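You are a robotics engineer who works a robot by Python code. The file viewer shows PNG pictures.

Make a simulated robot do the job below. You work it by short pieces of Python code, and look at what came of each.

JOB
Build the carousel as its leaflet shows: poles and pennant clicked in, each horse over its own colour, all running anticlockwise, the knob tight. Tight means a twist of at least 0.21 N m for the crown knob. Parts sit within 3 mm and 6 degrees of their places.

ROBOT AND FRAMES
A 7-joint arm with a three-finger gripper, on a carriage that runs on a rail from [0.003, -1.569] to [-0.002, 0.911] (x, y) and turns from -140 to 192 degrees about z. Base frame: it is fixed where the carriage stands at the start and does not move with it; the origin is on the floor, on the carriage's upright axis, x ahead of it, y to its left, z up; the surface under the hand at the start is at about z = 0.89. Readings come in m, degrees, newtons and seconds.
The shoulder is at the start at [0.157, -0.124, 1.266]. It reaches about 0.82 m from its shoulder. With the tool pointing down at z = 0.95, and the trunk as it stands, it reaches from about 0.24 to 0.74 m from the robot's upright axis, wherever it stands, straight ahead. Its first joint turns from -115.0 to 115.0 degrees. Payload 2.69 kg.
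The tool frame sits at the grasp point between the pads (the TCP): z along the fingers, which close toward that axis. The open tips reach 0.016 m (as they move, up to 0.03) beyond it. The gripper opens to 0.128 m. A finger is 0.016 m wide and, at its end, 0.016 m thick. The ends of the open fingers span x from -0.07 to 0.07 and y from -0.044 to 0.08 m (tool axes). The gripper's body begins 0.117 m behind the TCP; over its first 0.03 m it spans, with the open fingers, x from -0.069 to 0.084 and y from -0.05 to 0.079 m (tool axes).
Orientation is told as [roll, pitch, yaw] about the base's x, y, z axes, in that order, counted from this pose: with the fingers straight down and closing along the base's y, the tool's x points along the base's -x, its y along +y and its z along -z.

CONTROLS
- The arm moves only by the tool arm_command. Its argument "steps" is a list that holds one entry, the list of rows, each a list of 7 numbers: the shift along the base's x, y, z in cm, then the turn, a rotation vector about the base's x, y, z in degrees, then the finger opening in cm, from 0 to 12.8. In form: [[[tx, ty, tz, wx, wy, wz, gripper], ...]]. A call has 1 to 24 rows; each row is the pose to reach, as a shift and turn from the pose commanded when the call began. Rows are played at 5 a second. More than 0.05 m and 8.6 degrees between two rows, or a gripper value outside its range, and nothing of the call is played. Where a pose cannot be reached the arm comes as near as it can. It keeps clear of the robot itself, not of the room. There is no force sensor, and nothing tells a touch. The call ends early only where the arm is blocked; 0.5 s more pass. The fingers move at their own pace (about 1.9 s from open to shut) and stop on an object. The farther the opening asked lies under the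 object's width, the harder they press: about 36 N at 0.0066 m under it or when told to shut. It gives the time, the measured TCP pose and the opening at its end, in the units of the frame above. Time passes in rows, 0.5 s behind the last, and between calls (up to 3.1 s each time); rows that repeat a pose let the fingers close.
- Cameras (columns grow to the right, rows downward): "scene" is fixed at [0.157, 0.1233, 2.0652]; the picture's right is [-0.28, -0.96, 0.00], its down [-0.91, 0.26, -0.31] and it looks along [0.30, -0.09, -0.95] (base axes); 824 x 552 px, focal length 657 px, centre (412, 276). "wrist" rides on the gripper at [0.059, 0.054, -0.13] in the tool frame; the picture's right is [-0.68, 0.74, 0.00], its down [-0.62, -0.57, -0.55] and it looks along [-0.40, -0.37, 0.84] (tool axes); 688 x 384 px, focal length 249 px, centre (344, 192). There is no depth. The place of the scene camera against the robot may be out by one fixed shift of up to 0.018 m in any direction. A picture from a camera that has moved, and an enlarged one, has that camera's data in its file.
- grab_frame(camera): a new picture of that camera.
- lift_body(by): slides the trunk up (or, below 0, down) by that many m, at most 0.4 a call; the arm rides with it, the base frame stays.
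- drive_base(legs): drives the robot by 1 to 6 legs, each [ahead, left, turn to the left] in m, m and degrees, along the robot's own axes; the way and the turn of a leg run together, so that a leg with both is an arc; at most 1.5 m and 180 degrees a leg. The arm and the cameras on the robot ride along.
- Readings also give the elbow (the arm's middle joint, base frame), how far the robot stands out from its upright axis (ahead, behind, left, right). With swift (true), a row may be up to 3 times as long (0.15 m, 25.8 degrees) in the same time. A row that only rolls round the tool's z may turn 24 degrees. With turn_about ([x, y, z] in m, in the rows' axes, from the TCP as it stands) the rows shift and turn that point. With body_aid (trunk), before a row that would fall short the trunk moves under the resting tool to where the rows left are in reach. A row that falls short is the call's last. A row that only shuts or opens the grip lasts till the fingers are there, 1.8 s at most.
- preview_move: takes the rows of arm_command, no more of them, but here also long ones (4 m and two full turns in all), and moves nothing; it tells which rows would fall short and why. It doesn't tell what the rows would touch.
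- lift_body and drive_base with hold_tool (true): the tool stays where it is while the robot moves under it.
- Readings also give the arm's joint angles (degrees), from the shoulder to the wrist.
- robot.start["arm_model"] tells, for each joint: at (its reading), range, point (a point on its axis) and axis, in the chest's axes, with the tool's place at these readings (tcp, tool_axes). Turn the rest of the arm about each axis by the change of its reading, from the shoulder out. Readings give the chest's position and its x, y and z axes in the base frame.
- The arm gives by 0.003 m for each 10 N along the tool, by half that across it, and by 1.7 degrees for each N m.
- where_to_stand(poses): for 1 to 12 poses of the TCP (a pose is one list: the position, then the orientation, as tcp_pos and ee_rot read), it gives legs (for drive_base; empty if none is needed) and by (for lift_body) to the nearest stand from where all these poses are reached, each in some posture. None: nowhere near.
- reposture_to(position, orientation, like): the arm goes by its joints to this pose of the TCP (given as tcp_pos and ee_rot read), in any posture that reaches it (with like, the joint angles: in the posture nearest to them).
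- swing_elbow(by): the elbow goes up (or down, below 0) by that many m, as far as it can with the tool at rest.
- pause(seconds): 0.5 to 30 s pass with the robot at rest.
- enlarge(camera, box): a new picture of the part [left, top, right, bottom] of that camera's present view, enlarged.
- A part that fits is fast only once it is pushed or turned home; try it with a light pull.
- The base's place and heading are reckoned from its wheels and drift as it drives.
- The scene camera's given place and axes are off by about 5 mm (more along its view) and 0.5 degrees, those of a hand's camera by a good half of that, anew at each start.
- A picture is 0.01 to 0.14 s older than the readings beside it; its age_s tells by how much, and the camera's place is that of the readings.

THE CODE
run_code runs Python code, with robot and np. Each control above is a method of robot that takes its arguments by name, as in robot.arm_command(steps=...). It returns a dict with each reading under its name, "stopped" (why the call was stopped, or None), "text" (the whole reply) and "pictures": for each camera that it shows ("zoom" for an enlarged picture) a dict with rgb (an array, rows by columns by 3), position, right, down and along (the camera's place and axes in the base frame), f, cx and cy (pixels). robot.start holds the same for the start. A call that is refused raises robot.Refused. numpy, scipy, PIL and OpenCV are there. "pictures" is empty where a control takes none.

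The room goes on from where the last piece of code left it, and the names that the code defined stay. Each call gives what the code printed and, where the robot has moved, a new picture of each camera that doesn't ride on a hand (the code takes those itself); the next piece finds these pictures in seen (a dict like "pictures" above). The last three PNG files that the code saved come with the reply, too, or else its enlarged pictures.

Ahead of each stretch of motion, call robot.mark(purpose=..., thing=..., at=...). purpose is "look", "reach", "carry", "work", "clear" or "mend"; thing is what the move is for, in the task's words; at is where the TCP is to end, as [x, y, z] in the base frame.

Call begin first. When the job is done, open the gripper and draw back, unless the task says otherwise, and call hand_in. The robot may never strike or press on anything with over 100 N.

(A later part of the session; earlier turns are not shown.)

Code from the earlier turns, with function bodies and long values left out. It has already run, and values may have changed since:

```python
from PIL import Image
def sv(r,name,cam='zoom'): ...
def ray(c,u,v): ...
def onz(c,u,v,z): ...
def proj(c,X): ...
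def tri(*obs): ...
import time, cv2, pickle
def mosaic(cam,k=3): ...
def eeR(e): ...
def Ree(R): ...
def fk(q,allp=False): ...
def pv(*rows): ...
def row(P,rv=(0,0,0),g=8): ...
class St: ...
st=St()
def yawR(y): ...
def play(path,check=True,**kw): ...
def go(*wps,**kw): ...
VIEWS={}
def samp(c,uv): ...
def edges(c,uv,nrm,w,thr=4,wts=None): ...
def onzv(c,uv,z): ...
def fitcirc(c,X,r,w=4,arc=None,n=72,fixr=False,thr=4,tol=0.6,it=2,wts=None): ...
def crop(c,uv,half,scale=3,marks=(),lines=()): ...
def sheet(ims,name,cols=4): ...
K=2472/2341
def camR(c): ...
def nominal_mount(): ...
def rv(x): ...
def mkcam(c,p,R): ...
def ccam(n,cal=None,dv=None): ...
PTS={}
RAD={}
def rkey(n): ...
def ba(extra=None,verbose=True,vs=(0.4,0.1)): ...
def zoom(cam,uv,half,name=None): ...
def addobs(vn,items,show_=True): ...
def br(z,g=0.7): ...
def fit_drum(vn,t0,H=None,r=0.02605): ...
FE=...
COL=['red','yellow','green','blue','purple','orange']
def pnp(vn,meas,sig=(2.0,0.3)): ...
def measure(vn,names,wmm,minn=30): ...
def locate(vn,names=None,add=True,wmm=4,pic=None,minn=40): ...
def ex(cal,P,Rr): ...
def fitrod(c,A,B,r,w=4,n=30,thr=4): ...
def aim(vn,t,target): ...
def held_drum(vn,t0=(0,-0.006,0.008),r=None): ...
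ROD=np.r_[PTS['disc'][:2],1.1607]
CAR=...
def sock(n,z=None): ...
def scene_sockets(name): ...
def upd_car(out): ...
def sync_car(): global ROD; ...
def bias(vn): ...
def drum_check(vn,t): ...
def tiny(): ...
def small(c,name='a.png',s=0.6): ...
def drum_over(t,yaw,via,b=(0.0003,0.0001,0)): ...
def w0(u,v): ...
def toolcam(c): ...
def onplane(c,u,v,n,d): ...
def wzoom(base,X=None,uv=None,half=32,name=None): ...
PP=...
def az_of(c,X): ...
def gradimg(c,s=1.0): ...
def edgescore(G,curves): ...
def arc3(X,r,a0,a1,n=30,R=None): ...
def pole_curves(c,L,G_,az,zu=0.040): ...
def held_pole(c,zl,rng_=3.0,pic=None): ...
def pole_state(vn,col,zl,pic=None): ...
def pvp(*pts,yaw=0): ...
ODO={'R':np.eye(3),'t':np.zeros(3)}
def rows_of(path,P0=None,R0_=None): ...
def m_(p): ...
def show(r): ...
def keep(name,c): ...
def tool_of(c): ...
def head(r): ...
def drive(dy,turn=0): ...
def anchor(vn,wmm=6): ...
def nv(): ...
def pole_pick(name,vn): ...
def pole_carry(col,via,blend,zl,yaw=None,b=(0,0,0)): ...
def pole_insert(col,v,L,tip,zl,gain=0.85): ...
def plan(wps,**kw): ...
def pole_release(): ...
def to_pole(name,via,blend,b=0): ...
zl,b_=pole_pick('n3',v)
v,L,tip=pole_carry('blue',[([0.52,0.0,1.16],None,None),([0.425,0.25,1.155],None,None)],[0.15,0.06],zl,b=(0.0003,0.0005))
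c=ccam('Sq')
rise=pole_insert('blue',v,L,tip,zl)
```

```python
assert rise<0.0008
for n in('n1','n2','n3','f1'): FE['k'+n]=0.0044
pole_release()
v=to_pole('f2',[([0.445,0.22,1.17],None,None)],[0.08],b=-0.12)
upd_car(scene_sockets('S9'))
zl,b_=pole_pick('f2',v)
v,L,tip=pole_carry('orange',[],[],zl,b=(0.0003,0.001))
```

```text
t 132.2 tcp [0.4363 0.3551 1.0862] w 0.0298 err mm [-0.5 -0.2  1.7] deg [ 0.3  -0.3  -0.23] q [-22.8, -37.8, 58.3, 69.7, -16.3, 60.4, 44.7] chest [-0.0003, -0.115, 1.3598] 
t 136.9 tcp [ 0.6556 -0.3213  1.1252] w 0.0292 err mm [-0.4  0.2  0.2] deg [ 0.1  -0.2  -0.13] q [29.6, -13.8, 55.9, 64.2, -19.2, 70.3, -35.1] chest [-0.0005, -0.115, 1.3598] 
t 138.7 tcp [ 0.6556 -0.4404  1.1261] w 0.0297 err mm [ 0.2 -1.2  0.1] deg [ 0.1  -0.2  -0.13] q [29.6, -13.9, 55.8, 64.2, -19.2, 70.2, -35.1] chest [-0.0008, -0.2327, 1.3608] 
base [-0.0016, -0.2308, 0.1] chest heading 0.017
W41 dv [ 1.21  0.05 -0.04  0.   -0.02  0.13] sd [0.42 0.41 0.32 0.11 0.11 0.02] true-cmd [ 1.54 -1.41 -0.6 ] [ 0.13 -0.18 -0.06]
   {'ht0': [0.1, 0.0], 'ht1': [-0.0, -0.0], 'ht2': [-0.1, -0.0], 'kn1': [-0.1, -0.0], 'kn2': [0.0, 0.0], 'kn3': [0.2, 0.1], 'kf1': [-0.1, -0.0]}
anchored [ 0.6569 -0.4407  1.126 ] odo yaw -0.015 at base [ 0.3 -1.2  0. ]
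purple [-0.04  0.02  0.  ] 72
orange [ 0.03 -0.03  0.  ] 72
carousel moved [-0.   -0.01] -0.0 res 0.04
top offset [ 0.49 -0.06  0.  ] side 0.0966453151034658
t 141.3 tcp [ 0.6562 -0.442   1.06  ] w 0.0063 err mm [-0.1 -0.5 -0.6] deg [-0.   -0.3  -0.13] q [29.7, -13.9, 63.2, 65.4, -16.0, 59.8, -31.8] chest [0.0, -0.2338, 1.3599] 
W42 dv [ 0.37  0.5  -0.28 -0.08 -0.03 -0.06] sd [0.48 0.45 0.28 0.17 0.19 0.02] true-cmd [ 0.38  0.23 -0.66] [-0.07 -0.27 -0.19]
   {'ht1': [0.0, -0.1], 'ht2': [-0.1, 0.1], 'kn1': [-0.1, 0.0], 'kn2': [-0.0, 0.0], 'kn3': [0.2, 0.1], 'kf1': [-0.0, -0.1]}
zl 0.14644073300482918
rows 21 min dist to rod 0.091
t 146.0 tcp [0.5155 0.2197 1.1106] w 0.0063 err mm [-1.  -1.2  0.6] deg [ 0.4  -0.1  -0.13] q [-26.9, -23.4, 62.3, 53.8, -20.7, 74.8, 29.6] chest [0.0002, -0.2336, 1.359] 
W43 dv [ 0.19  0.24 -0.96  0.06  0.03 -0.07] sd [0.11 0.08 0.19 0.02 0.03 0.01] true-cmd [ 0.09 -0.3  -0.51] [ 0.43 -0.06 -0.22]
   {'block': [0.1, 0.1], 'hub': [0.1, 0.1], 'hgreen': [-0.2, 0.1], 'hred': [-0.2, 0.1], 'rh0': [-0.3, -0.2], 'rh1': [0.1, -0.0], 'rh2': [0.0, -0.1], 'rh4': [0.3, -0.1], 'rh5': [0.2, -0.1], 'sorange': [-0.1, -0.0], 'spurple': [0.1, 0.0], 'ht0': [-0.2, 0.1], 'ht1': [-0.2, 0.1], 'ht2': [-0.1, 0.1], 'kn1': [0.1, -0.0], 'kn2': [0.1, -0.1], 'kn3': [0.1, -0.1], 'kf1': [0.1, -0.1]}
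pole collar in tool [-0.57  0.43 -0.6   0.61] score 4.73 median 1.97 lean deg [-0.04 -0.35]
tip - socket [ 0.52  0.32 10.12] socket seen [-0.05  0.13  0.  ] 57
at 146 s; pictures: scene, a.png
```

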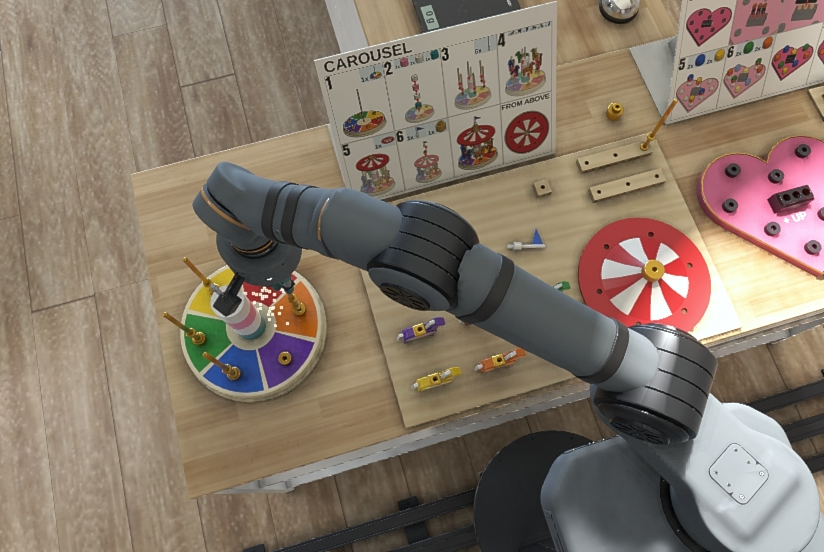

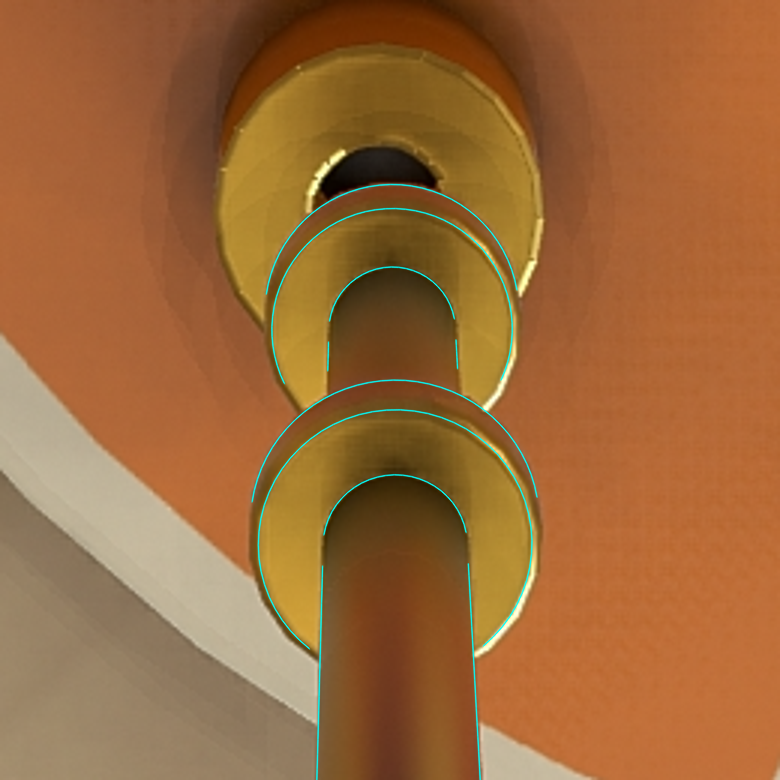

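```python
rise=pole_insert('orange',v,L,tip,zl)
assert rise<0.0008
pole_release()
v=to_pole('f3',[],[])
scene_sockets('S10')
zl,b_=pole_pick('f3',v)
v,L,tip=pole_carry('purple',[([0.50,0.05,1.16],None,None)],[0.15],zl,b=(0.0003,0.0005))
```

```text
t 147.4 tcp [0.5163 0.2207 1.0871] w 0.0063 err mm [0.2 0.1 5.4] deg [ 0.5  -0.3  -0.23] q [-26.7, -23.9, 65.0, 53.9, -19.6, 71.2, 31.0] chest [0.0005, -0.2336, 1.3581] 
W44 dv [-0.57  0.03 -0.57 -0.08  0.03  0.04] sd [0.11 0.08 0.19 0.02 0.03 0.01] true-cmd [0.03 0.16 5.03] [ 0.47 -0.23 -0.23]
   {'block': [-0.1, 0.1], 'hub': [0.3, 0.1], 'hgreen': [-0.2, 0.1], 'hred': [-0.1, 0.2], 'rh0': [-0.1, -0.1], 'rh1': [0.0, -0.0], 'rh2': [0.0, -0.0], 'rh4': [0.2, -0.1], 'rh5': [0.1, -0.2], 'spurple': [-0.0, -0.0], 'ht0': [-0.3, 0.1], 'ht1': [-0.0, 0.1], 'ht2': [-0.3, 0.1], 'kn1': [0.1, -0.1], 'kn2': [0.1, -0.1], 'kn3': [0.2, -0.1]}
pole collar in tool [-0.09 -0.14 -0.74  0.34] score 4.54 median 2.1 lean deg [ 0.04 -0.27]
collar underside - socket [-0.03 -0.03 -0.66]
press: give mm 5.54
t 148.4 tcp [0.5165 0.221  1.0872] w 0.0063 err mm [ 0.4  0.4 -2.5] deg [ 0.5  -0.1  -0.23] q [-26.6, -24.0, 64.6, 54.4, -19.5, 71.2, 31.0] chest [0.0, -0.233, 1.3588] 
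W45 dv [-0.66  0.38 -0.96 -0.06  0.   -0.01] sd [0.11 0.09 0.2  0.02 0.03 0.01] true-cmd [ 0.29  0.31 -2.98] [ 0.44 -0.09 -0.22]
   {'block': [0.0, 0.1], 'hub': [0.2, 0.1], 'hgreen': [-0.2, 0.1], 'hred': [-0.3, 0.2], 'rh0': [0.2, -0.0], 'rh1': [0.1, -0.0], 'rh2': [-0.1, -0.1], 'rh4': [0.2, -0.1], 'rh5': [0.2, -0.2], 'spurple': [0.0, -0.0], 'ht0': [-0.3, 0.1], 'ht1': [-0.1, 0.2], 'ht2': [-0.2, 0.1], 'kn1': [0.1, -0.1], 'kn2': [0.0, -0.1], 'kn3': [0.1, -0.2]}
pole collar in tool [-0.21 -0.22 -0.75  0.35] score 4.45 median 2.06 lean deg [ 0.14 -0.21]
collar underside - socket [-0.03 -0.05 -0.63]
PULL: rise mm 0.03 give -2.47
t 149.3 tcp [0.5167 0.2211 1.0874] w 0.0296 err mm [0.6 0.5 0.2] deg [ 0.5  -0.1  -0.23] q [-26.7, -23.8, 64.8, 54.1, -19.6, 71.4, 30.8] chest [-0.0003, -0.2333, 1.359] 
t 154.2 tcp [ 0.6561 -0.5011  1.1259] w 0.029 err mm [0.1 0.4 0.9] deg [ 0.2  -0.   -0.23] q [29.9, -7.5, 61.4, 52.2, -22.0, 78.4, -44.4] chest [-0.0005, -0.2334, 1.3601] 
W46 dv [-0.29  0.44 -0.92 -0.11 -0.03 -0.05] sd [0.49 0.56 0.23 0.15 0.13 0.01] true-cmd [-0.26  0.46 -0.74] [ 0.06 -0.06 -0.27]
   {'knob': [0.4, -0.3], 'ht0': [0.1, -0.0], 'ht1': [-0.1, -0.1], 'ht2': [-0.3, -0.1], 'kn2': [-0.0, 0.2], 'kn3': [0.1, 0.1], 'kf1': [-0.1, 0.1]}
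purple [-0.03 -0.    0.  ] 72
top offset [0.35 0.19 0.  ] side 0.022157597246198542
t 156.5 tcp [ 0.6553 -0.5022  1.0605] w 0.0062 err mm [-1.1 -0.5 -0.2] deg [ 0.2  -0.   -0.23] q [29.7, -7.3, 68.4, 53.0, -18.8, 68.8, -41.2] chest [-0.0004, -0.2333, 1.3601] 
W47 dv [ 0.29  1.06 -0.49 -0.15 -0.14 -0.07] sd [0.29 0.36 0.17 0.13 0.11 0.02] true-cmd [ 0.24  0.55 -0.39] [-0.01 -0.05 -0.26]
   {'knob': [0.4, -0.2], 'ht1': [0.1, -0.2], 'ht2': [-0.2, 0.0], 'kn2': [-0.2, 0.2], 'kn3': [0.0, 0.1], 'kf1': [-0.0, 0.0]}
zl 0.14684702870426003
rows 24 min dist to rod 0.09
t 161.8 tcp [0.4389 0.2654 1.1089] w 0.0062 err mm [ 1.   0.2 -1.1] deg [ 0.2  -0.   -0.23] q [-32.2, -27.3, 58.8, 62.0, -19.0, 69.3, 40.6] chest [0.0011, -0.2328, 1.361] 
W48 dv [-0.72 -0.27 -0.1  -0.02  0.01 -0.02] sd [0.17 0.12 0.27 0.02 0.04 0.01] true-cmd [-0.45 -0.41 -0.5 ] [ 0.11  0.05 -0.26]
   {'hgreen': [-0.2, 0.0], 'hred': [-0.3, 0.1], 'rh0': [0.0, -0.0], 'rh1': [0.1, -0.0], 'rh2': [0.1, -0.1], 'rh4': [0.2, -0.0], 'rh5': [0.3, -0.0], 'spurple': [0.0, -0.0], 'ht0': [-0.2, 0.0], 'ht1': [-0.2, 0.1], 'ht2': [-0.1, 0.1], 'kn2': [0.1, -0.1], 'kn3': [0.1, -0.1]}
pole collar in tool [-0.47  0.16 -0.88  0.27] score 5.02 median 2.25 lean deg [ 0.22 -0.06]
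tip - socket [-0.45 -0.47  9.71] socket seen [ 0.01 -0.14  0.  ] 61
at 162 s; pictures: scene, b.png, a.png
```

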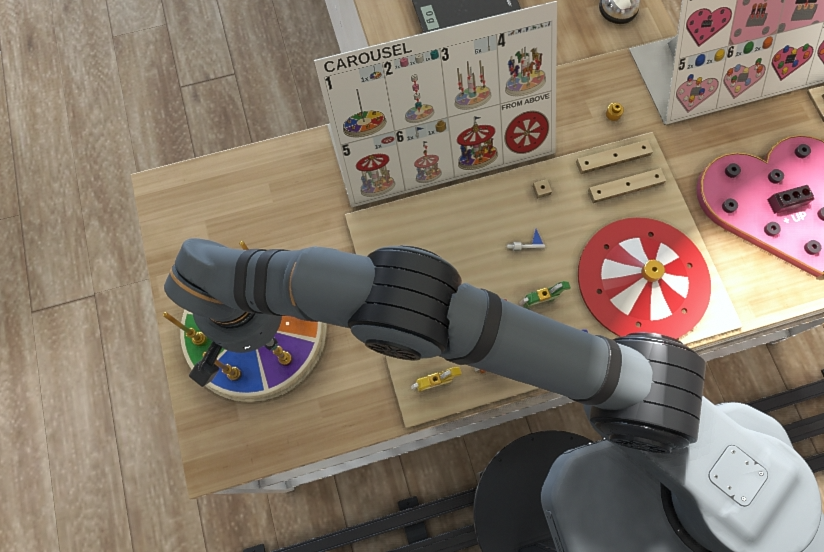

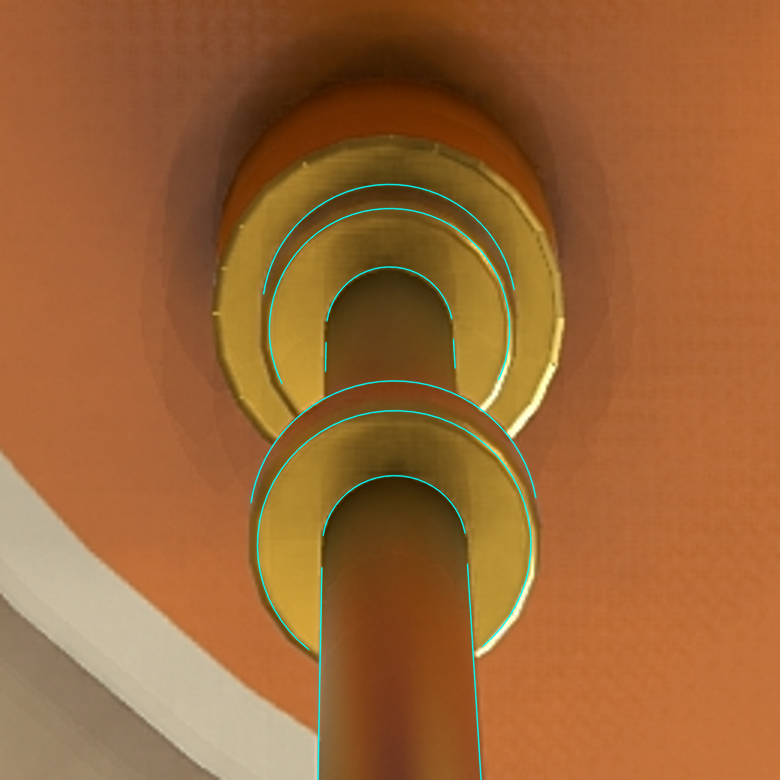

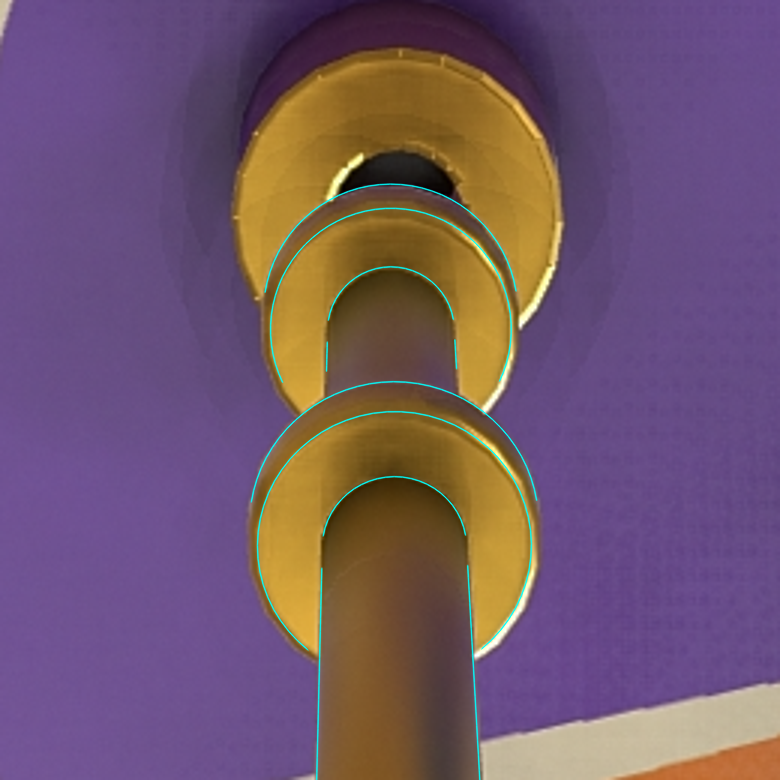

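```python
rise=pole_insert('purple',v,L,tip,zl)
Image.fromarray(crop(VIEWS['W15'],(260,400),190,2.6)).save('a.png')
Image.fromarray(crop(VIEWS['W1'],(320,490),170,2.9)).save('b.png')
Image.fromarray(np.array(Image.fromarray(VIEWS['W7']['rgb']).crop((700,0,1150,220)).resize((1350,660),Image.BICUBIC))).save('c.png')
```

```text
t 163.1 tcp [0.437  0.2653 1.0869] w 0.0062 err mm [-1.3 -0.3  4.8] deg [ 0.3  -0.1  -0.33] q [-32.1, -27.4, 61.8, 61.8, -18.0, 66.0, 41.8] chest [-0.0013, -0.2355, 1.3614] 
W49 dv [-0.03 -0.13 -0.43 -0.04  0.05  0.06] sd [0.26 0.58 0.56 0.03 0.04 0.02] true-cmd [-0.74 -1.1   4.71] [ 0.18 -0.04 -0.27]
   {'hgreen': [-0.2, 0.2], 'hred': [-0.3, 0.1], 'rh0': [0.0, -0.1], 'rh1': [0.2, -0.1], 'rh2': [0.1, -0.1], 'rh4': [0.1, -0.1], 'rh5': [0.6, -0.0], 'ht0': [-0.2, 0.1], 'ht1': [-0.3, 0.1], 'ht2': [-0.2, 0.0], 'kn2': [0.4, -0.0], 'kn3': [0.1, -0.2]}
pole collar in tool [-0.53  0.33 -0.76  0.26] score 4.77 median 2.25 lean deg [ 0.06 -0.21]
collar underside - socket [-0.03 -0.4  -0.98]
press: give mm 5.22
t 163.9 tcp [0.4371 0.2654 1.0869] w 0.0076 err mm [-1.2 -0.2 -2.9] deg [ 0.1  -0.   -0.23] q [-32.1, -27.5, 61.4, 62.2, -18.1, 66.2, 41.8] chest [-0.0003, -0.2329, 1.3604] 
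W50 dv [ 0.56 -0.22 -0.67  0.02  0.04  0.  ] sd [0.26 0.59 0.57 0.03 0.04 0.02] true-cmd [-0.43 -1.   -3.2 ] [ 0.04  0.09 -0.3 ]
   {'hgreen': [-0.2, 0.2], 'hred': [-0.3, 0.1], 'rh0': [0.0, -0.1], 'rh1': [0.1, -0.1], 'rh2': [0.1, -0.1], 'rh4': [-0.0, -0.2], 'rh5': [0.8, 0.1], 'ht0': [-0.2, 0.0], 'ht1': [-0.3, 0.1], 'ht2': [-0.1, 0.1], 'kn2': [0.4, -0.0], 'kn3': [0.1, -0.1]}
pole collar in tool [-0.62  0.43 -0.74  0.12] score 4.61 median 2.2 lean deg [ 0.14 -0.17]
collar underside - socket [ 0.05 -0.56 -1.18]
PULL: rise mm -0.19 give -2.69
at 164 s; pictures: scene, a.png, b.png, c.png
```

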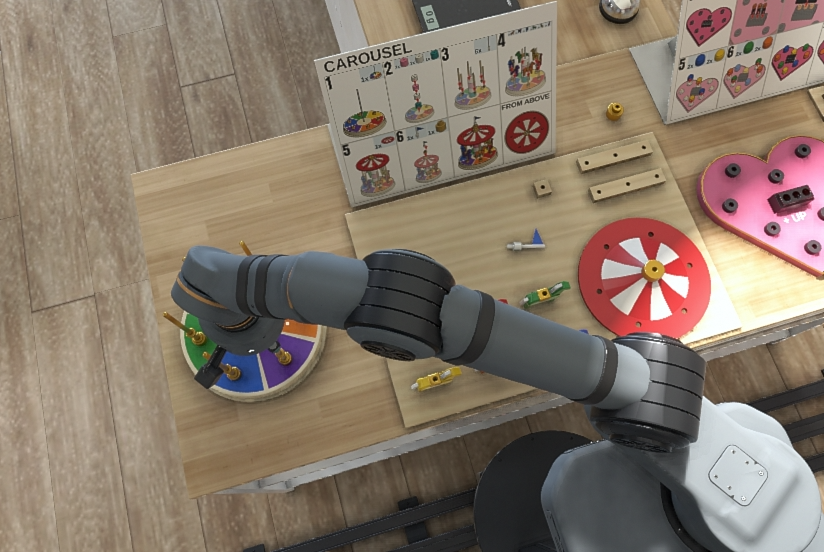

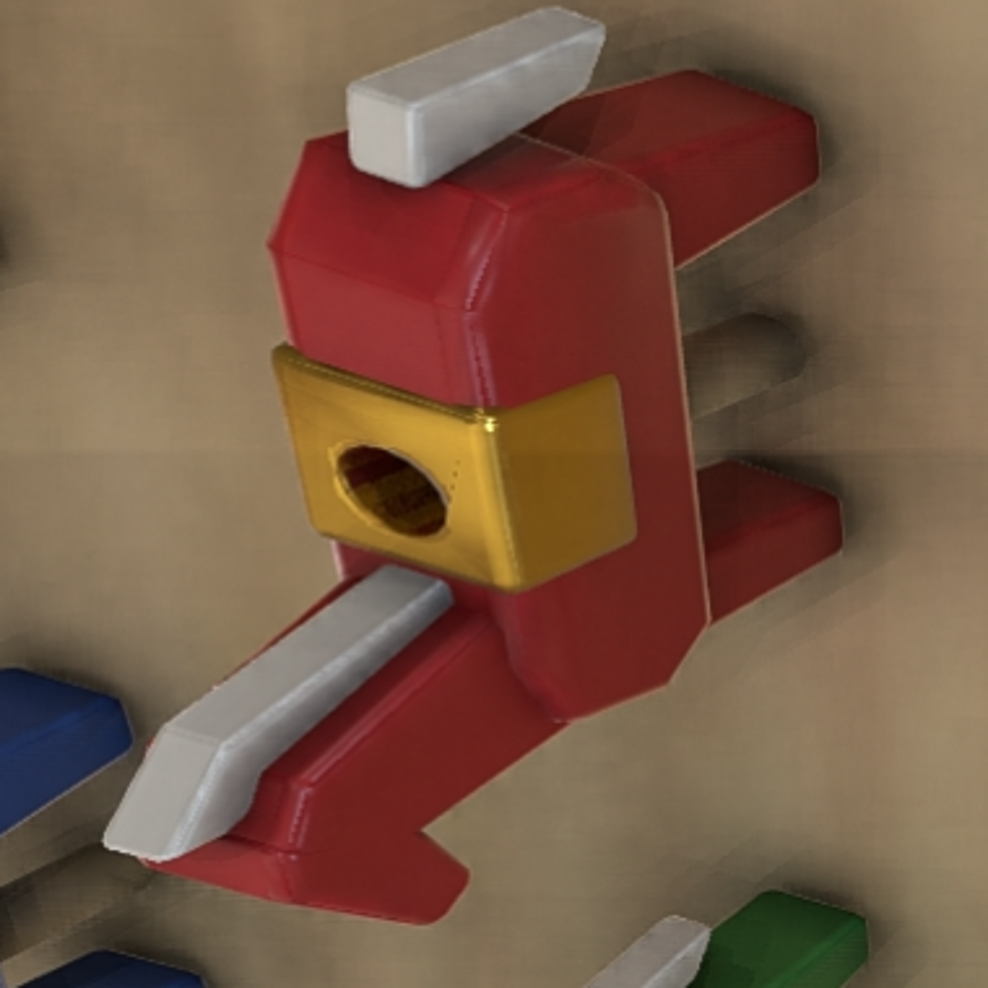

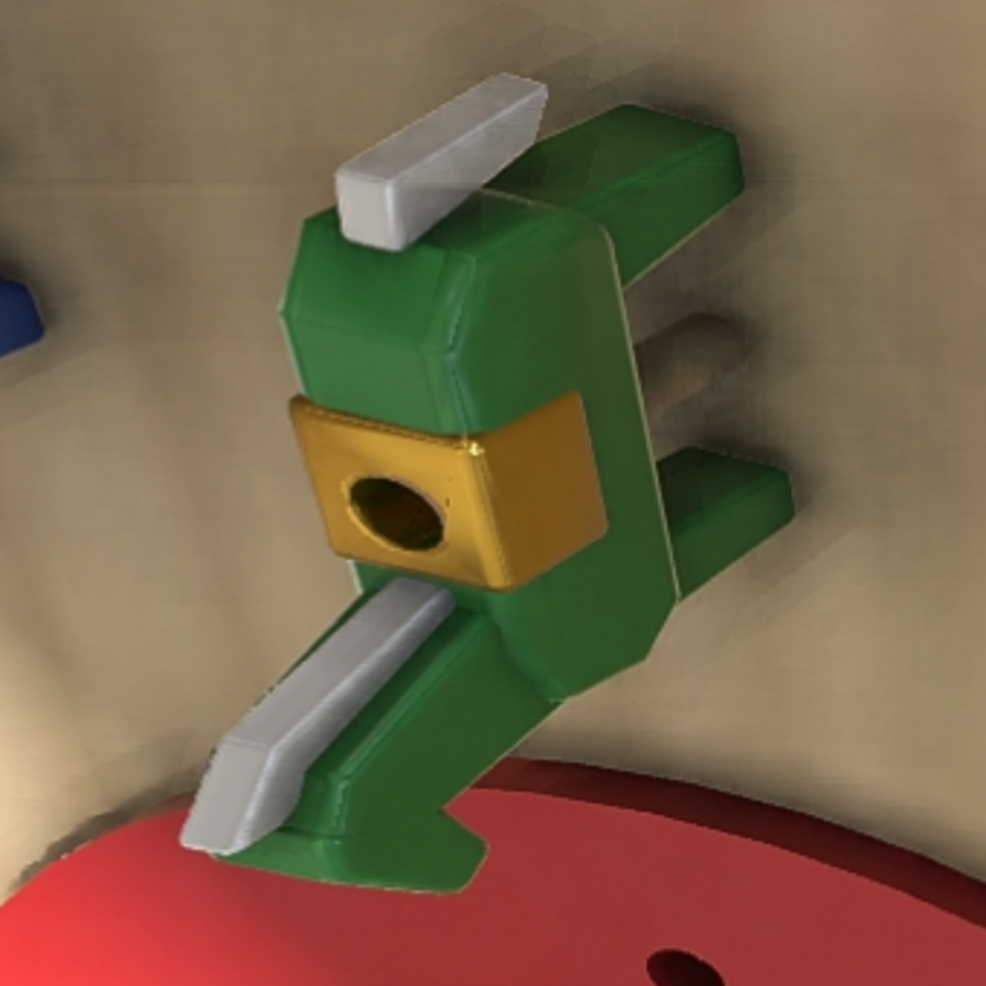

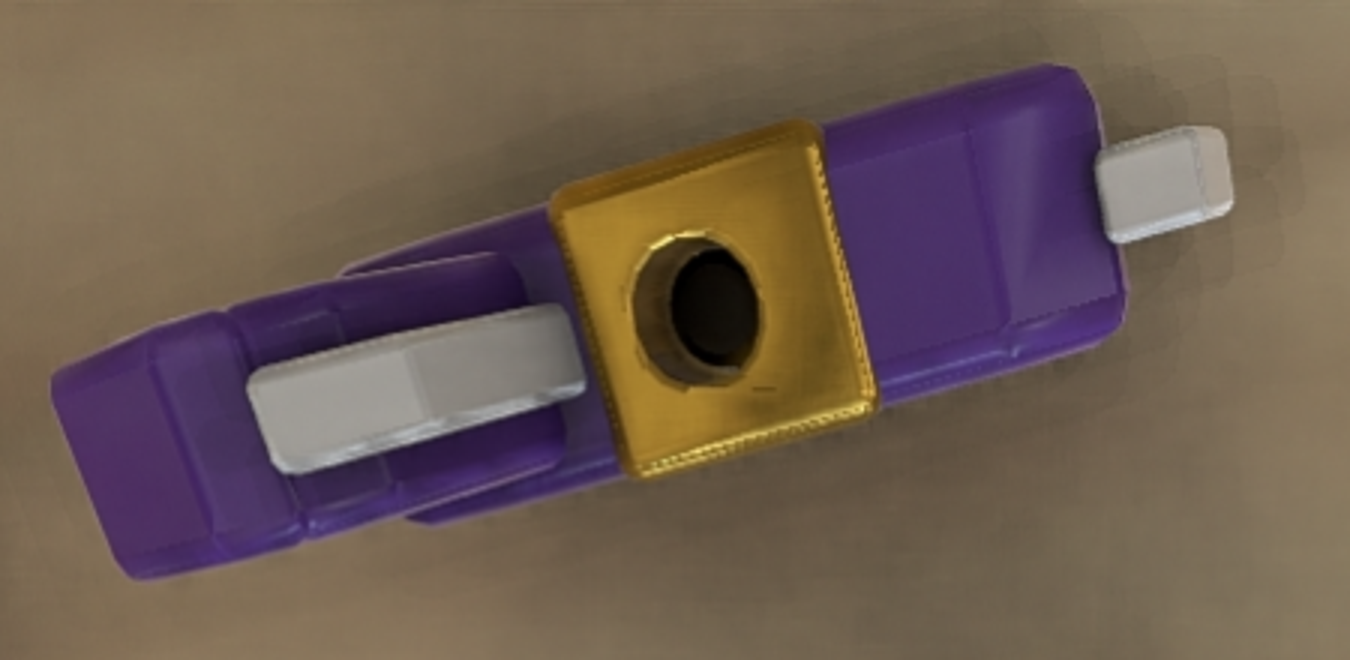

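```python
assert rise<0.0008
c=ccam('W15'); H0=PTS['hred']; print(H0)
def a2(u,v): return (260-190+u/2.6,400-190+v/2.6)
for n,uv in dict(sadTL=(275,350),sadTR=(492,415),sadBR=(512,590),sadBL=(315,530)).items(): print(n,np.round((onz(c,*a2(*uv),H0[2]-0.0005)-H0)*1000,1))
for n,uv,w_ in [('sad low rear',(618,378),10),('sad low front',(636,537),10),('rump top',(470,310),9),('rump',(505,208),9),('rear',(600,172),9),('rear bottom',(665,203),9),('front bottom',(709,625),9),('chest',(668,685),9),('chest top',(560,722),9),('withers',(510,650),9),('hind foot',(815,115),7),('hind foot2',(818,180),7),('fore foot',(842,550),7),('nose',(468,875),7),('nose2',(430,925),7),('head top',(290,900),7),('mane top',(165,858),3),('mane',(220,745),3),('tail top',(415,105),3),('tail end',(603,28),3)]:
    X=onplane(c,*a2(*uv),np.array([1.,0,0]),H0[0]+w_/1000); print(n,'fwd',round(-(X[1]-H0[1])*1000,1),'z',round((X[2]-H0[2])*1000,1))
c=ccam('S0'); HH={}
for n,uv in dict(purple=(1193,935),red=(1372,884),green=(1547,833),yellow=(1236,1077),orange=(1419,1023),blue=(1597,969)).items():
    f=fitcirc(c,onz(c,uv[0]*K,uv[1]*K,H0[2]),0.0046,w=3); HH[n]=f['X']; print(n,f['X'],f['r'],f['n'])
c=ccam('W7'); Hp=HH['purple']
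for n,uv in dict(a=(552,190),b=(822,118),c=(880,410),d=(630,478)).items(): print(n,np.round((onz(c,700+uv[0]/3,uv[1]/3,Hp[2]-0.001)-Hp)*1000,1))
for n,uv in dict(a=(830,125),b=(885,402),c=(545,207),d=(620,480)).items(): print(n,np.round((onz(c,700+uv[0]/3,uv[1]/3,Hp[2]-0.006)-Hp)*1000,1))
tiny()
```

```text
[ 0.4202 -0.087   0.9459]
sadTL [-8.3 11.4 -0.5]
sadTR [ 9.7 12.1 -0.5]
sadBR [ 9.  -7.6 -0.5]
sadBL [-8.2 -7.8 -0.5]
sad low rear fwd -11.3 z -14.9
sad low front fwd 7.1 z -14.8
rump top fwd -22.4 z -0.8
rump fwd -31.0 z -6.1
rear fwd -32.1 z -17.0
rear bottom fwd -27.2 z -24.4
front bottom fwd 23.1 z -24.5
chest fwd 28.0 z -17.9
chest top fwd 25.3 z -3.6
withers fwd 14.1 z 0.8
hind foot fwd -30.8 z -48.9
hind foot2 fwd -23.4 z -48.7
fore foot fwd 24.6 z -48.9
nose fwd 39.5 z 7.5
nose2 fwd 42.8 z 12.6
head top fwd 30.9 z 25.4
mane top fwd 23.9 z 31.1
mane fwd 15.3 z 24.1
tail top fwd -38.3 z -5.7
tail end fwd -42.0 z -27.1
purple [0.42   0.0281 0.9459] 0.004515541947946643 72
red [ 0.4202 -0.0869  0.9459] 0.004556955606705356 72
green [ 0.4205 -0.2019  0.9459] 0.004551349466533166 72
yellow [0.33   0.0278 0.9459] 0.0045419124823148855 72
orange [ 0.3303 -0.0871  0.9459] 0.004555166867654189 72
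blue [ 0.3305 -0.2021  0.9459] 0.004560555563593331 72
a [-9.6 -8.  -1. ]
b [-9.2 11.9 -1. ]
c [ 8.9 11.4 -1. ]
d [ 8.9 -8.2 -1. ]
a [-9.  12.1 -6. ]
b [ 8.6 11.6 -6. ]
c [-9.  -9.6 -6. ]
d [ 9.  -9.8 -6. ]
at 164 s; pictures: none, as the robot has not moved
```

```python
HC=[0.0062]
def horse_tcp(col,yaw):
    th=np.radians(90+yaw); return HH[col]+[0,0.002,0.004]-HC[0]*np.array([np.cos(th),np.sin(th),0])
st.P=st.P+[0,0,-0.0005]
pole_release()
G_=horse_tcp('purple',-90); robot.mark(purpose='reach',thing='purple horse',at=list(G_))
go(([st.P[0],st.P[1],1.17],None,None),([G_[0],G_[1]+0.03,1.13],-75,5.4),([G_[0],G_[1],1.06],-90,None),([G_[0],G_[1],1.02],None,None),blend=[0.025,0.08,0.03],dec=4)
for n in HH: PTS['h'+n]=HH[n]; FE['h'+n]=0.00455
v=nv(); keep(v,mosaic('wrist',3)); locate(v,add=False); small(VIEWS[v])
z=zoom('scene',(225,310),75,'S11'); Image.fromarray(z['rgb']).save('b.png')
```

```text
t 164.9 tcp [0.4387 0.2656 1.0875] w 0.0306 err mm [0.4 0.  0.7] deg [ 0.1   0.1  -0.23] q [-32.4, -27.0, 61.8, 61.4, -18.2, 66.7, 41.4] chest [-0.0006, -0.2331, 1.3607] 
t 168.6 tcp [0.4146 0.031  1.0201] w 0.054 err mm [0.8 0.9 0.1] deg [-0.2  -0.2  -0.01] q [-4.7, -47.4, 49.5, 119.2, -4.3, 13.1, 139.9] chest [-0.0009, -0.2341, 1.3616] 
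W51 dv [ 0.47  1.79 -0.76 -0.08  0.07 -0.09] sd [0.11 0.1  0.19 0.02 0.03 0.01] true-cmd [ 0.65  2.   -0.59] [-0.23 -0.05 -0.16]
   {'block': [0.2, 0.1], 'rh1': [-0.2, -0.1], 'rh2': [-0.2, -0.0], 'ht0': [-0.1, 0.1], 'ht1': [0.1, 0.1], 'ht2': [0.1, 0.1], 'kn1': [0.0, -0.2], 'kn2': [-0.1, -0.1], 'kn3': [-0.1, -0.0], 'hpurple': [0.0, 0.1], 'hblue': [0.0, -0.0]}
at 169 s; pictures: scene, a.png, b.png
```

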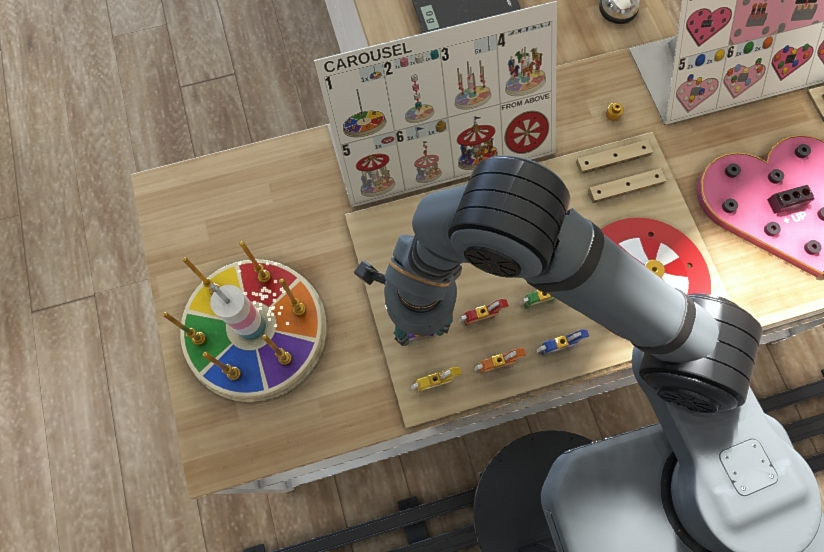

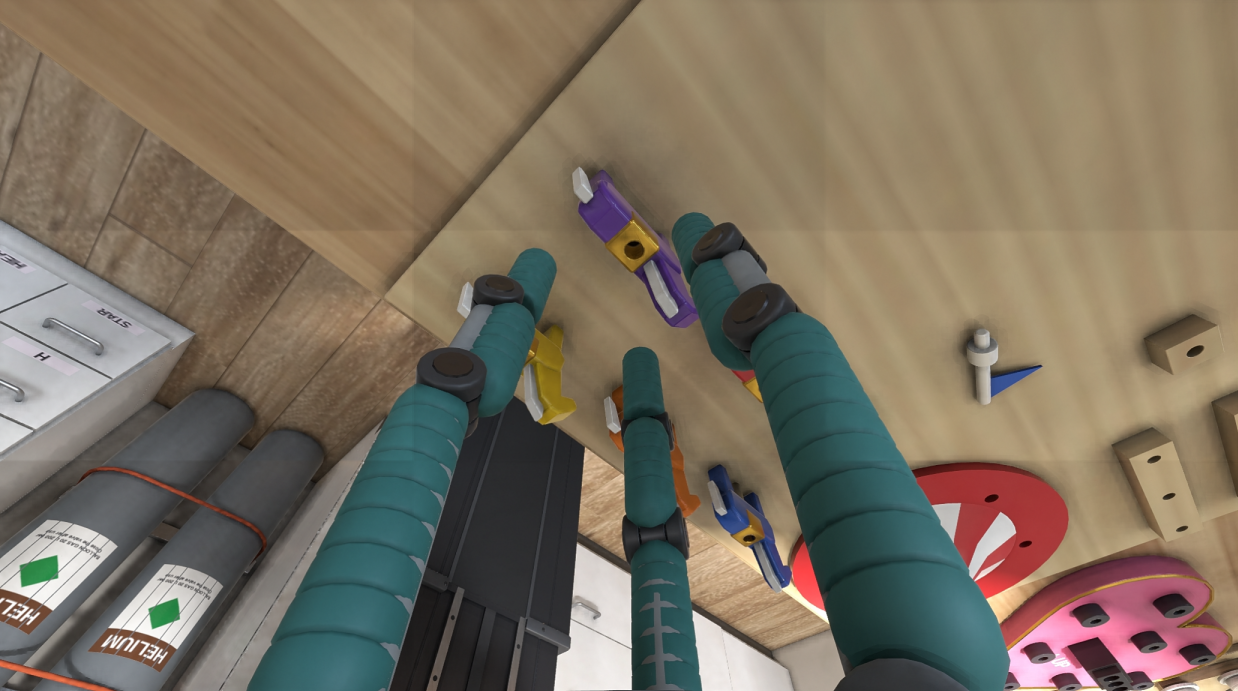

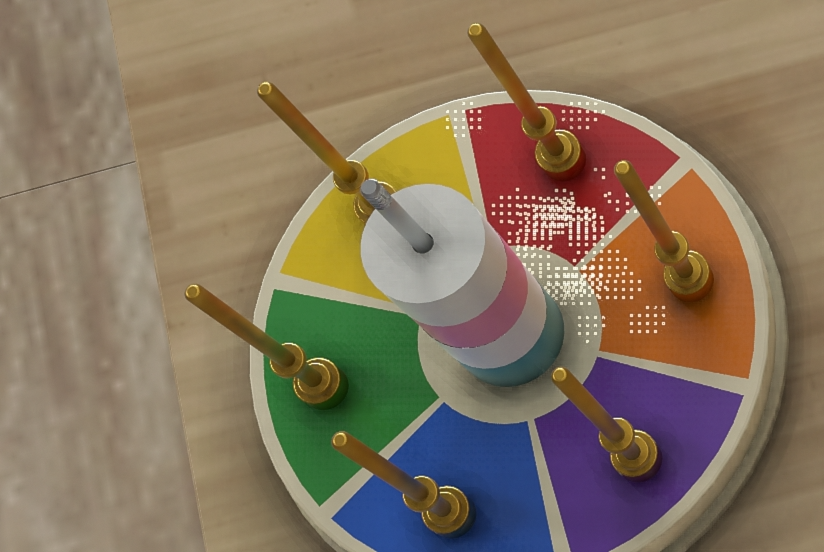

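```python
PZ=1.1007; TIP={}
def scene_tips(name,cols=COL,pic=None):
    ims=[]
    for n in cols:
        T=sock(n,PZ); uv=proj(ccam('S1'),T)/3; zoom('scene',uv,30,name); c=ccam(name)
        f=fitcirc(c,T,0.0026,w=6); az=az_of(c,T)
        g=fitcirc(c,T-[0,0,0.004],0.0039,w=5,arc=(az+100,az+260),fixr=True)
        fr=fitrod(c,T-[0,0,0.03],T-[0,0,0.008],0.0039,w=5,n=10)
        print(n,np.round((f['X']-T)*1000,2),round(f['r']*1e3,2),f['n'],'side',round(np.median(fr['off'])*1000,2),np.round(fr['side'][0],2)); TIP[n]=f['X']
        ims.append(crop(c,f['uv'],30,3.5,[f['pts'][::3]]))
    if pic: sheet(ims,pic,6)
scene_tips('St',pic='b.png')
r=robot.lift_body(by=-0.0695); st.P=st.P+[0,0,-0.0695]; st.last=r; show(r)
v=nv(); keep(v,mosaic('wrist',3)); locate(v,add=False); P,Rt=ccam(v)['tool']; print('hole in tool',Rt.T@(HH['purple']-P)*1000)
cz=wzoom(v,HH['purple'],half=64); Image.fromarray(cv2.resize(br(cz),None,fx=1.6,fy=1.6,interpolation=cv2.INTER_CUBIC)).save('a.png')
```

```text
red [0.33 0.11 0.  ] 2.72 57 side -0.02 [ 0.33 -0.94  0.  ]
yellow [0.37 0.24 0.  ] 2.76 55 side -0.12 [ 0.49 -0.87  0.  ]
green [0.23 0.27 0.  ] 2.72 67 side -0.18 [ 0.63 -0.77  0.  ]
blue [0.04 0.24 0.  ] 2.74 66 side -0.21 [ 0.66 -0.75  0.  ]
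purple [0.11 0.19 0.  ] 2.71 69 side -0.17 [ 0.48 -0.88  0.  ]
orange [0.18 0.08 0.  ] 2.7 69 side -0.06 [ 0.28 -0.96  0.  ]
t 170.0 tcp [0.4137 0.0294 0.9524] w 0.054 err mm [-0.1 -0.7  1.9] deg [-0.2  -0.2  -0.01] q [-5.1, -46.8, 48.7, 119.9, -4.4, 13.3, 139.8] chest [-0.0004, -0.2339, 1.2909] 
W52 dv [-0.07  1.26 -0.24 -0.01 -0.14 -0.03] sd [0.11 0.09 0.21 0.03 0.06 0.02] true-cmd [-0.57  1.11  0.55] [-0.14 -0.25 -0.11]
   {'rh1': [-0.1, -0.1], 'rh2': [0.1, -0.1], 'hpurple': [0.1, 0.4], 'hyellow': [-0.2, -0.7], 'hblue': [0.1, 0.2]}
hole in tool [-3.0827  6.7555  5.2383]
at 170 s; pictures: scene, b.png, a.png
```

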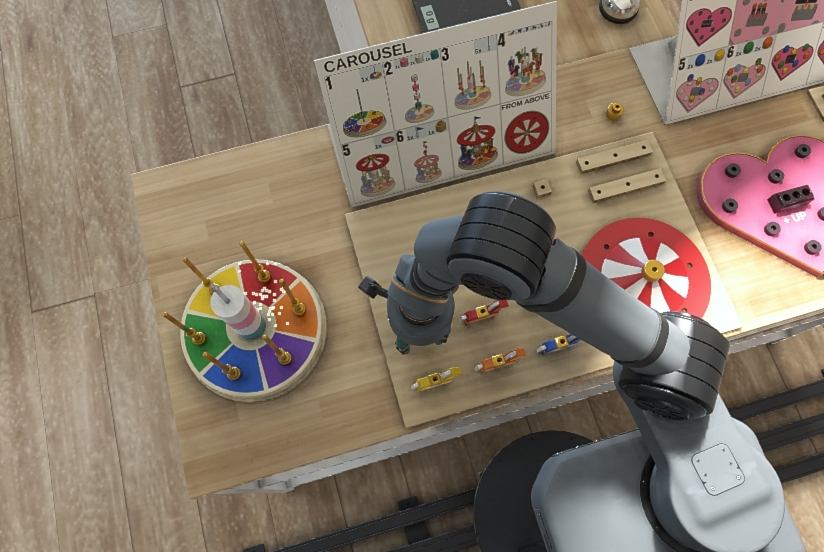

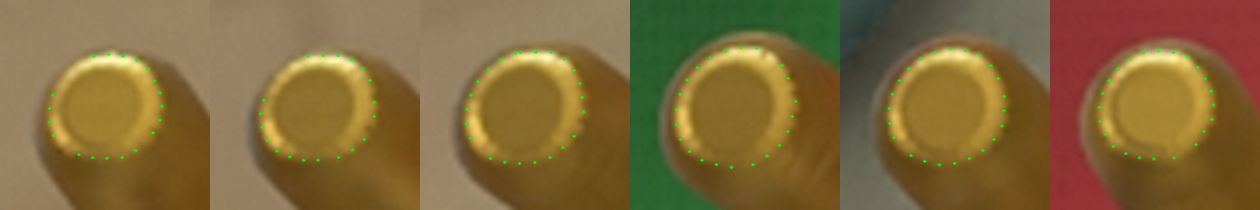

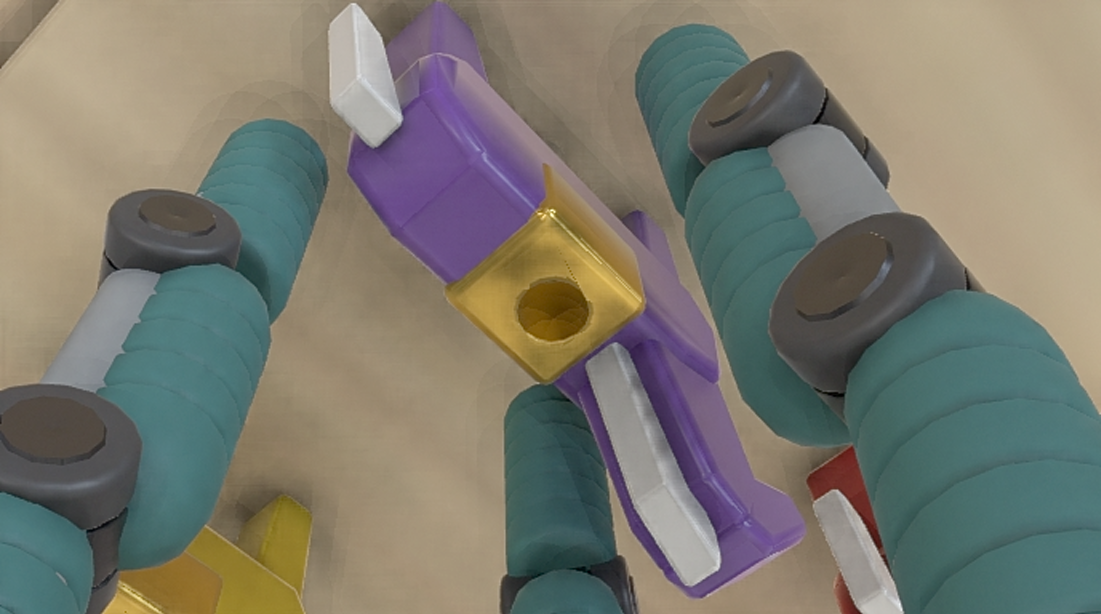

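```python
r=play([(st.P.copy(),st.R,2.1)])
def horse_curves(c,P,Rt,x,sg):
    """x: hole top (mm, tool), yaw, [pitch, roll] deg; sg=-1: head toward tool -x"""
    Rh=Rt@rv([0,0,x[3]])@rv([x[4],x[5],0] if len(x)>4 else [0,0,0])@np.diag([sg,-sg,-1.])   # horse axes: fwd, left, up
    O=P+Rt@np.array(x[:3])/1000; T=lambda pts:proj(c,O+np.array(pts)/1000@Rh.T)
    L=lambda a,b,n=20:T(np.linspace(a,b,n)); th=np.linspace(0,2*np.pi,50)
    return O,Rh,[T(np.stack([4.55*np.cos(th),4.55*np.sin(th),0*th],1))],T,L
def held_horse(c,t0,pic=None,w=8):
    P,Rt=c['tool']; X=P+Rt@np.array(t0); best=None
    for d in([0,0],[1.2,0],[-1.2,0],[0,1.2],[0,-1.2]):
        f=fitcirc(c,X+np.r_[d,0]/1000,0.00455,w=w,it=3,tol=0.8)
        if f and abs(f['r']-0.00455)<0.0003 and(best is None or f['n']>best['n']): best=f
    f=best; t=Rt.T@(f['X']-P); print('hole in tool',np.round(t*1000,2),'r',round(f['r']*1e3,3),'n',f['n'])
    if pic: Image.fromarray(crop(c,f['uv'],170,2.5,[f['pts']])).save(pic)
    return t,f
FE.pop('hpurple')
v=nv(); keep(v,mosaic('wrist',3))['free']=False; locate(v,add=False); P,Rt=ccam(v)['tool']; t0=Rt.T@(HH['purple']-P); print('peg in tool',t0*1000)
cz=wzoom(v,HH['purple'],half=32); t,f=held_horse(cz,t0,'b.png')
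cz=wzoom(v,HH['purple'],half=64,name=v+'y'); Image.fromarray(cv2.resize(br(cz),None,fx=1.6,fy=1.6,interpolation=cv2.INTER_CUBIC)).save('a.png')
```

```text
t 171.3 tcp [0.4141 0.0301 0.95  ] w 0.0291 err mm [ 0.3  0.  -0.5] deg [-0.2  -0.2  -0.01] q [-5.2, -46.8, 48.9, 119.8, -4.4, 13.3, 139.8] chest [-0.0002, -0.2337, 1.2909] 
W53 dv [-0.14  1.6  -0.71  0.02 -0.03  0.05] sd [0.72 0.67 0.49 0.08 0.13 0.09] true-cmd [-0.37  1.66 -0.53] [-0.16 -0.2  -0.06]
   {'rh1': [0.0, -0.0], 'rh2': [-0.0, 0.0], 'hblue': [-0.0, 0.0]}
peg in tool [-3.645   6.5595  4.1464]
hole in tool [-4.11  6.37  4.15] r 4.552 n 53
at 171 s; pictures: scene, b.png, a.png
```

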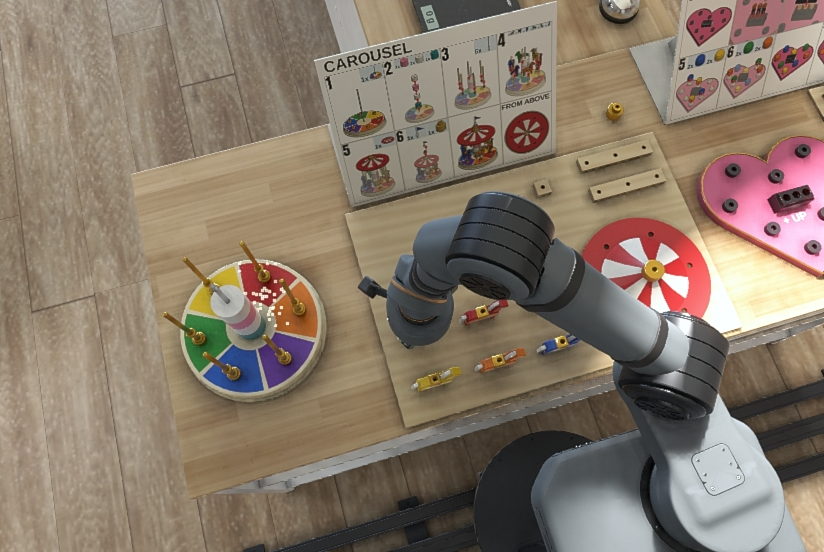

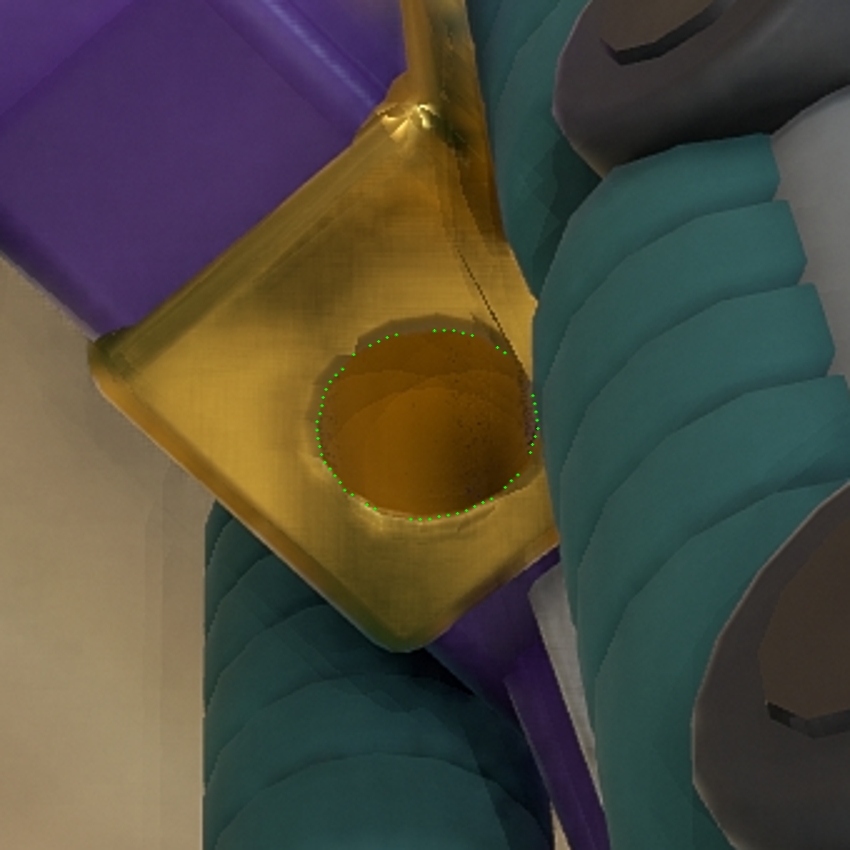

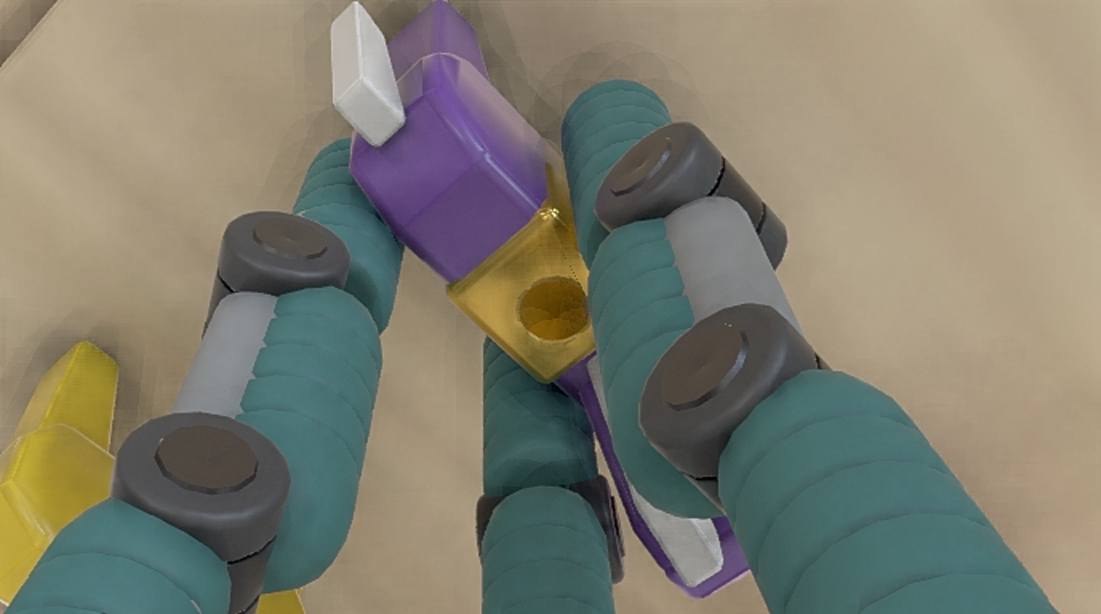

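```python
c=ccam('S11'); f=fitcirc(c,np.r_[CAR['x'],1.082],0.026,w=5); PTS['dtop']=f['X']; FE['dtop']=0.02595; RAD['dtop']=RAD['drum']; print(f['X'],f['r'],CAR['x'])
for n in COL:
    f=fitcirc(c,sock(n),0.0107,w=3); print(n,np.round((f['X']-sock(n))*1000,2),round(f['r']*1e3,2),f['n'])
def sync_car():
    global ROD
    for n in COL: PTS['s'+n]=sock(n); PTS['t'+n]=sock(n,PZ-0.0003)
    PTS['disc']=np.r_[CAR['x'],CAR['zp']]; ROD=np.r_[CAR['x'],CAR['zp']+0.2376]; PTS['rod']=ROD
sync_car()
for n in COL: FE['s'+n]=0.0107
FE['rod']=0.003
def heading(col): return np.degrees(CAR['a'])+60*COL.index(col)+90
def horse_over(col,t,yaw,via,blend,b=(0,0,0)):
    T=sock(col,PZ); tb=t+[0,0,0.0245]; E=T+[0,0,0.008]-yawR(yaw)@tb-np.array(b)
    robot.mark(purpose='carry',thing=col+' horse',at=[E[0],E[1],1.009])
    p=plan(via+[([E[0],E[1],1.178],yaw,None),(E,None,None)],blend=blend+[0.018],dec=4,acc=3); print('rows',len(p)); play(p)
def horse_check(col,t,pic='a.png',anch=False):
    v=nv(); T=sock(col,PZ)
    if anch: anchor(v)
    else: keep(v,mosaic('wrist',3)); locate(v,add=False,wmm=5)
    c=ccam(v); P,Rt=c['tool']; cz=wzoom(v,P+Rt@t,half=32); t2,f=held_horse(cz,t,'b.png'); hb=P+Rt@(t2+[0,0,0.0245])
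    print('hole bottom - tip',np.round((hb-T)*1000,2))
    ls=[proj(c,arc3(sock(n,z),r_,0,360)) for n in COL for z,r_ in((PZ,0.0026),(0.9803,0.0075),(CAR['zs'],0.0107))]
    im=c['rgb'].copy()
    for l in ls:
        if np.abs(l).max()<5000: cv2.polylines(im,[np.int32((l-0.5)*16)],False,(0,255,255),1,cv2.LINE_AA,4)
    Image.fromarray(cv2.resize(im[:900,400:1700],None,fx=0.8,fy=0.8,interpolation=cv2.INTER_AREA)).save(pic)
    return v,t2,hb
yw=-90+(heading('purple')-270); print(yw)
horse_over('purple',t,yw,[(st.P+[0,0,0.085],None,None),([0.425,0.16,1.178],yw,None)],[0.03,0.06],b=(0,0.0008,-0.0003))
v,t,hb=horse_check('purple',t)
```

```text
[0.5148 0.3117 1.082 ] 0.025984290429927264 [0.5153 0.3119]
red [ 0.08 -0.04  0.  ] 11.04 67
yellow [ 0.04 -0.03  0.  ] 10.13 28
green [ 0.07 -0.    0.  ] 11.06 65
blue [-0.01  0.05  0.  ] 11.07 62
purple [-0.02  0.03  0.  ] 11.03 56
orange [ 0.04 -0.    0.  ] 10.94 64
-59.08762137156151
rows 13
t 174.4 tcp [0.431  0.2653 1.1393] w 0.0291 err mm [0.4 0.1 1.7] deg [-0.03 -0.14 -0.23] q [-35.4, -24.0, 49.6, 56.5, -25.9, 87.9, 93.0] chest [-0.0003, -0.2335, 1.2909] 
W54 dv [-0.03  1.47 -0.6  -0.   -0.01  0.04] sd [0.11 0.05 0.14 0.01 0.03 0.01] true-cmd [-0.4   1.46 -0.39] [-0.02 -0.14 -0.19]
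   {'hgreen': [0.2, 0.2], 'rh1': [0.0, -0.1], 'rh2': [-0.1, -0.3], 'ht1': [-0.2, -0.1], 'ht2': [-0.1, -0.2], 'hyellow': [0.1, 0.3], 'horange': [0.2, 0.3], 'dtop': [0.6, 0.0], 'sblue': [0.1, -0.3], 'spurple': [-0.1, 0.4], 'sorange': [0.0, 0.6], 'rod': [-0.3, -0.2]}
hole in tool [-4.11  6.43  4.15] r 4.512 n 54
hole bottom - tip [-0.28  0.66  7.93]
at 174 s; pictures: scene, b.png, a.png
```

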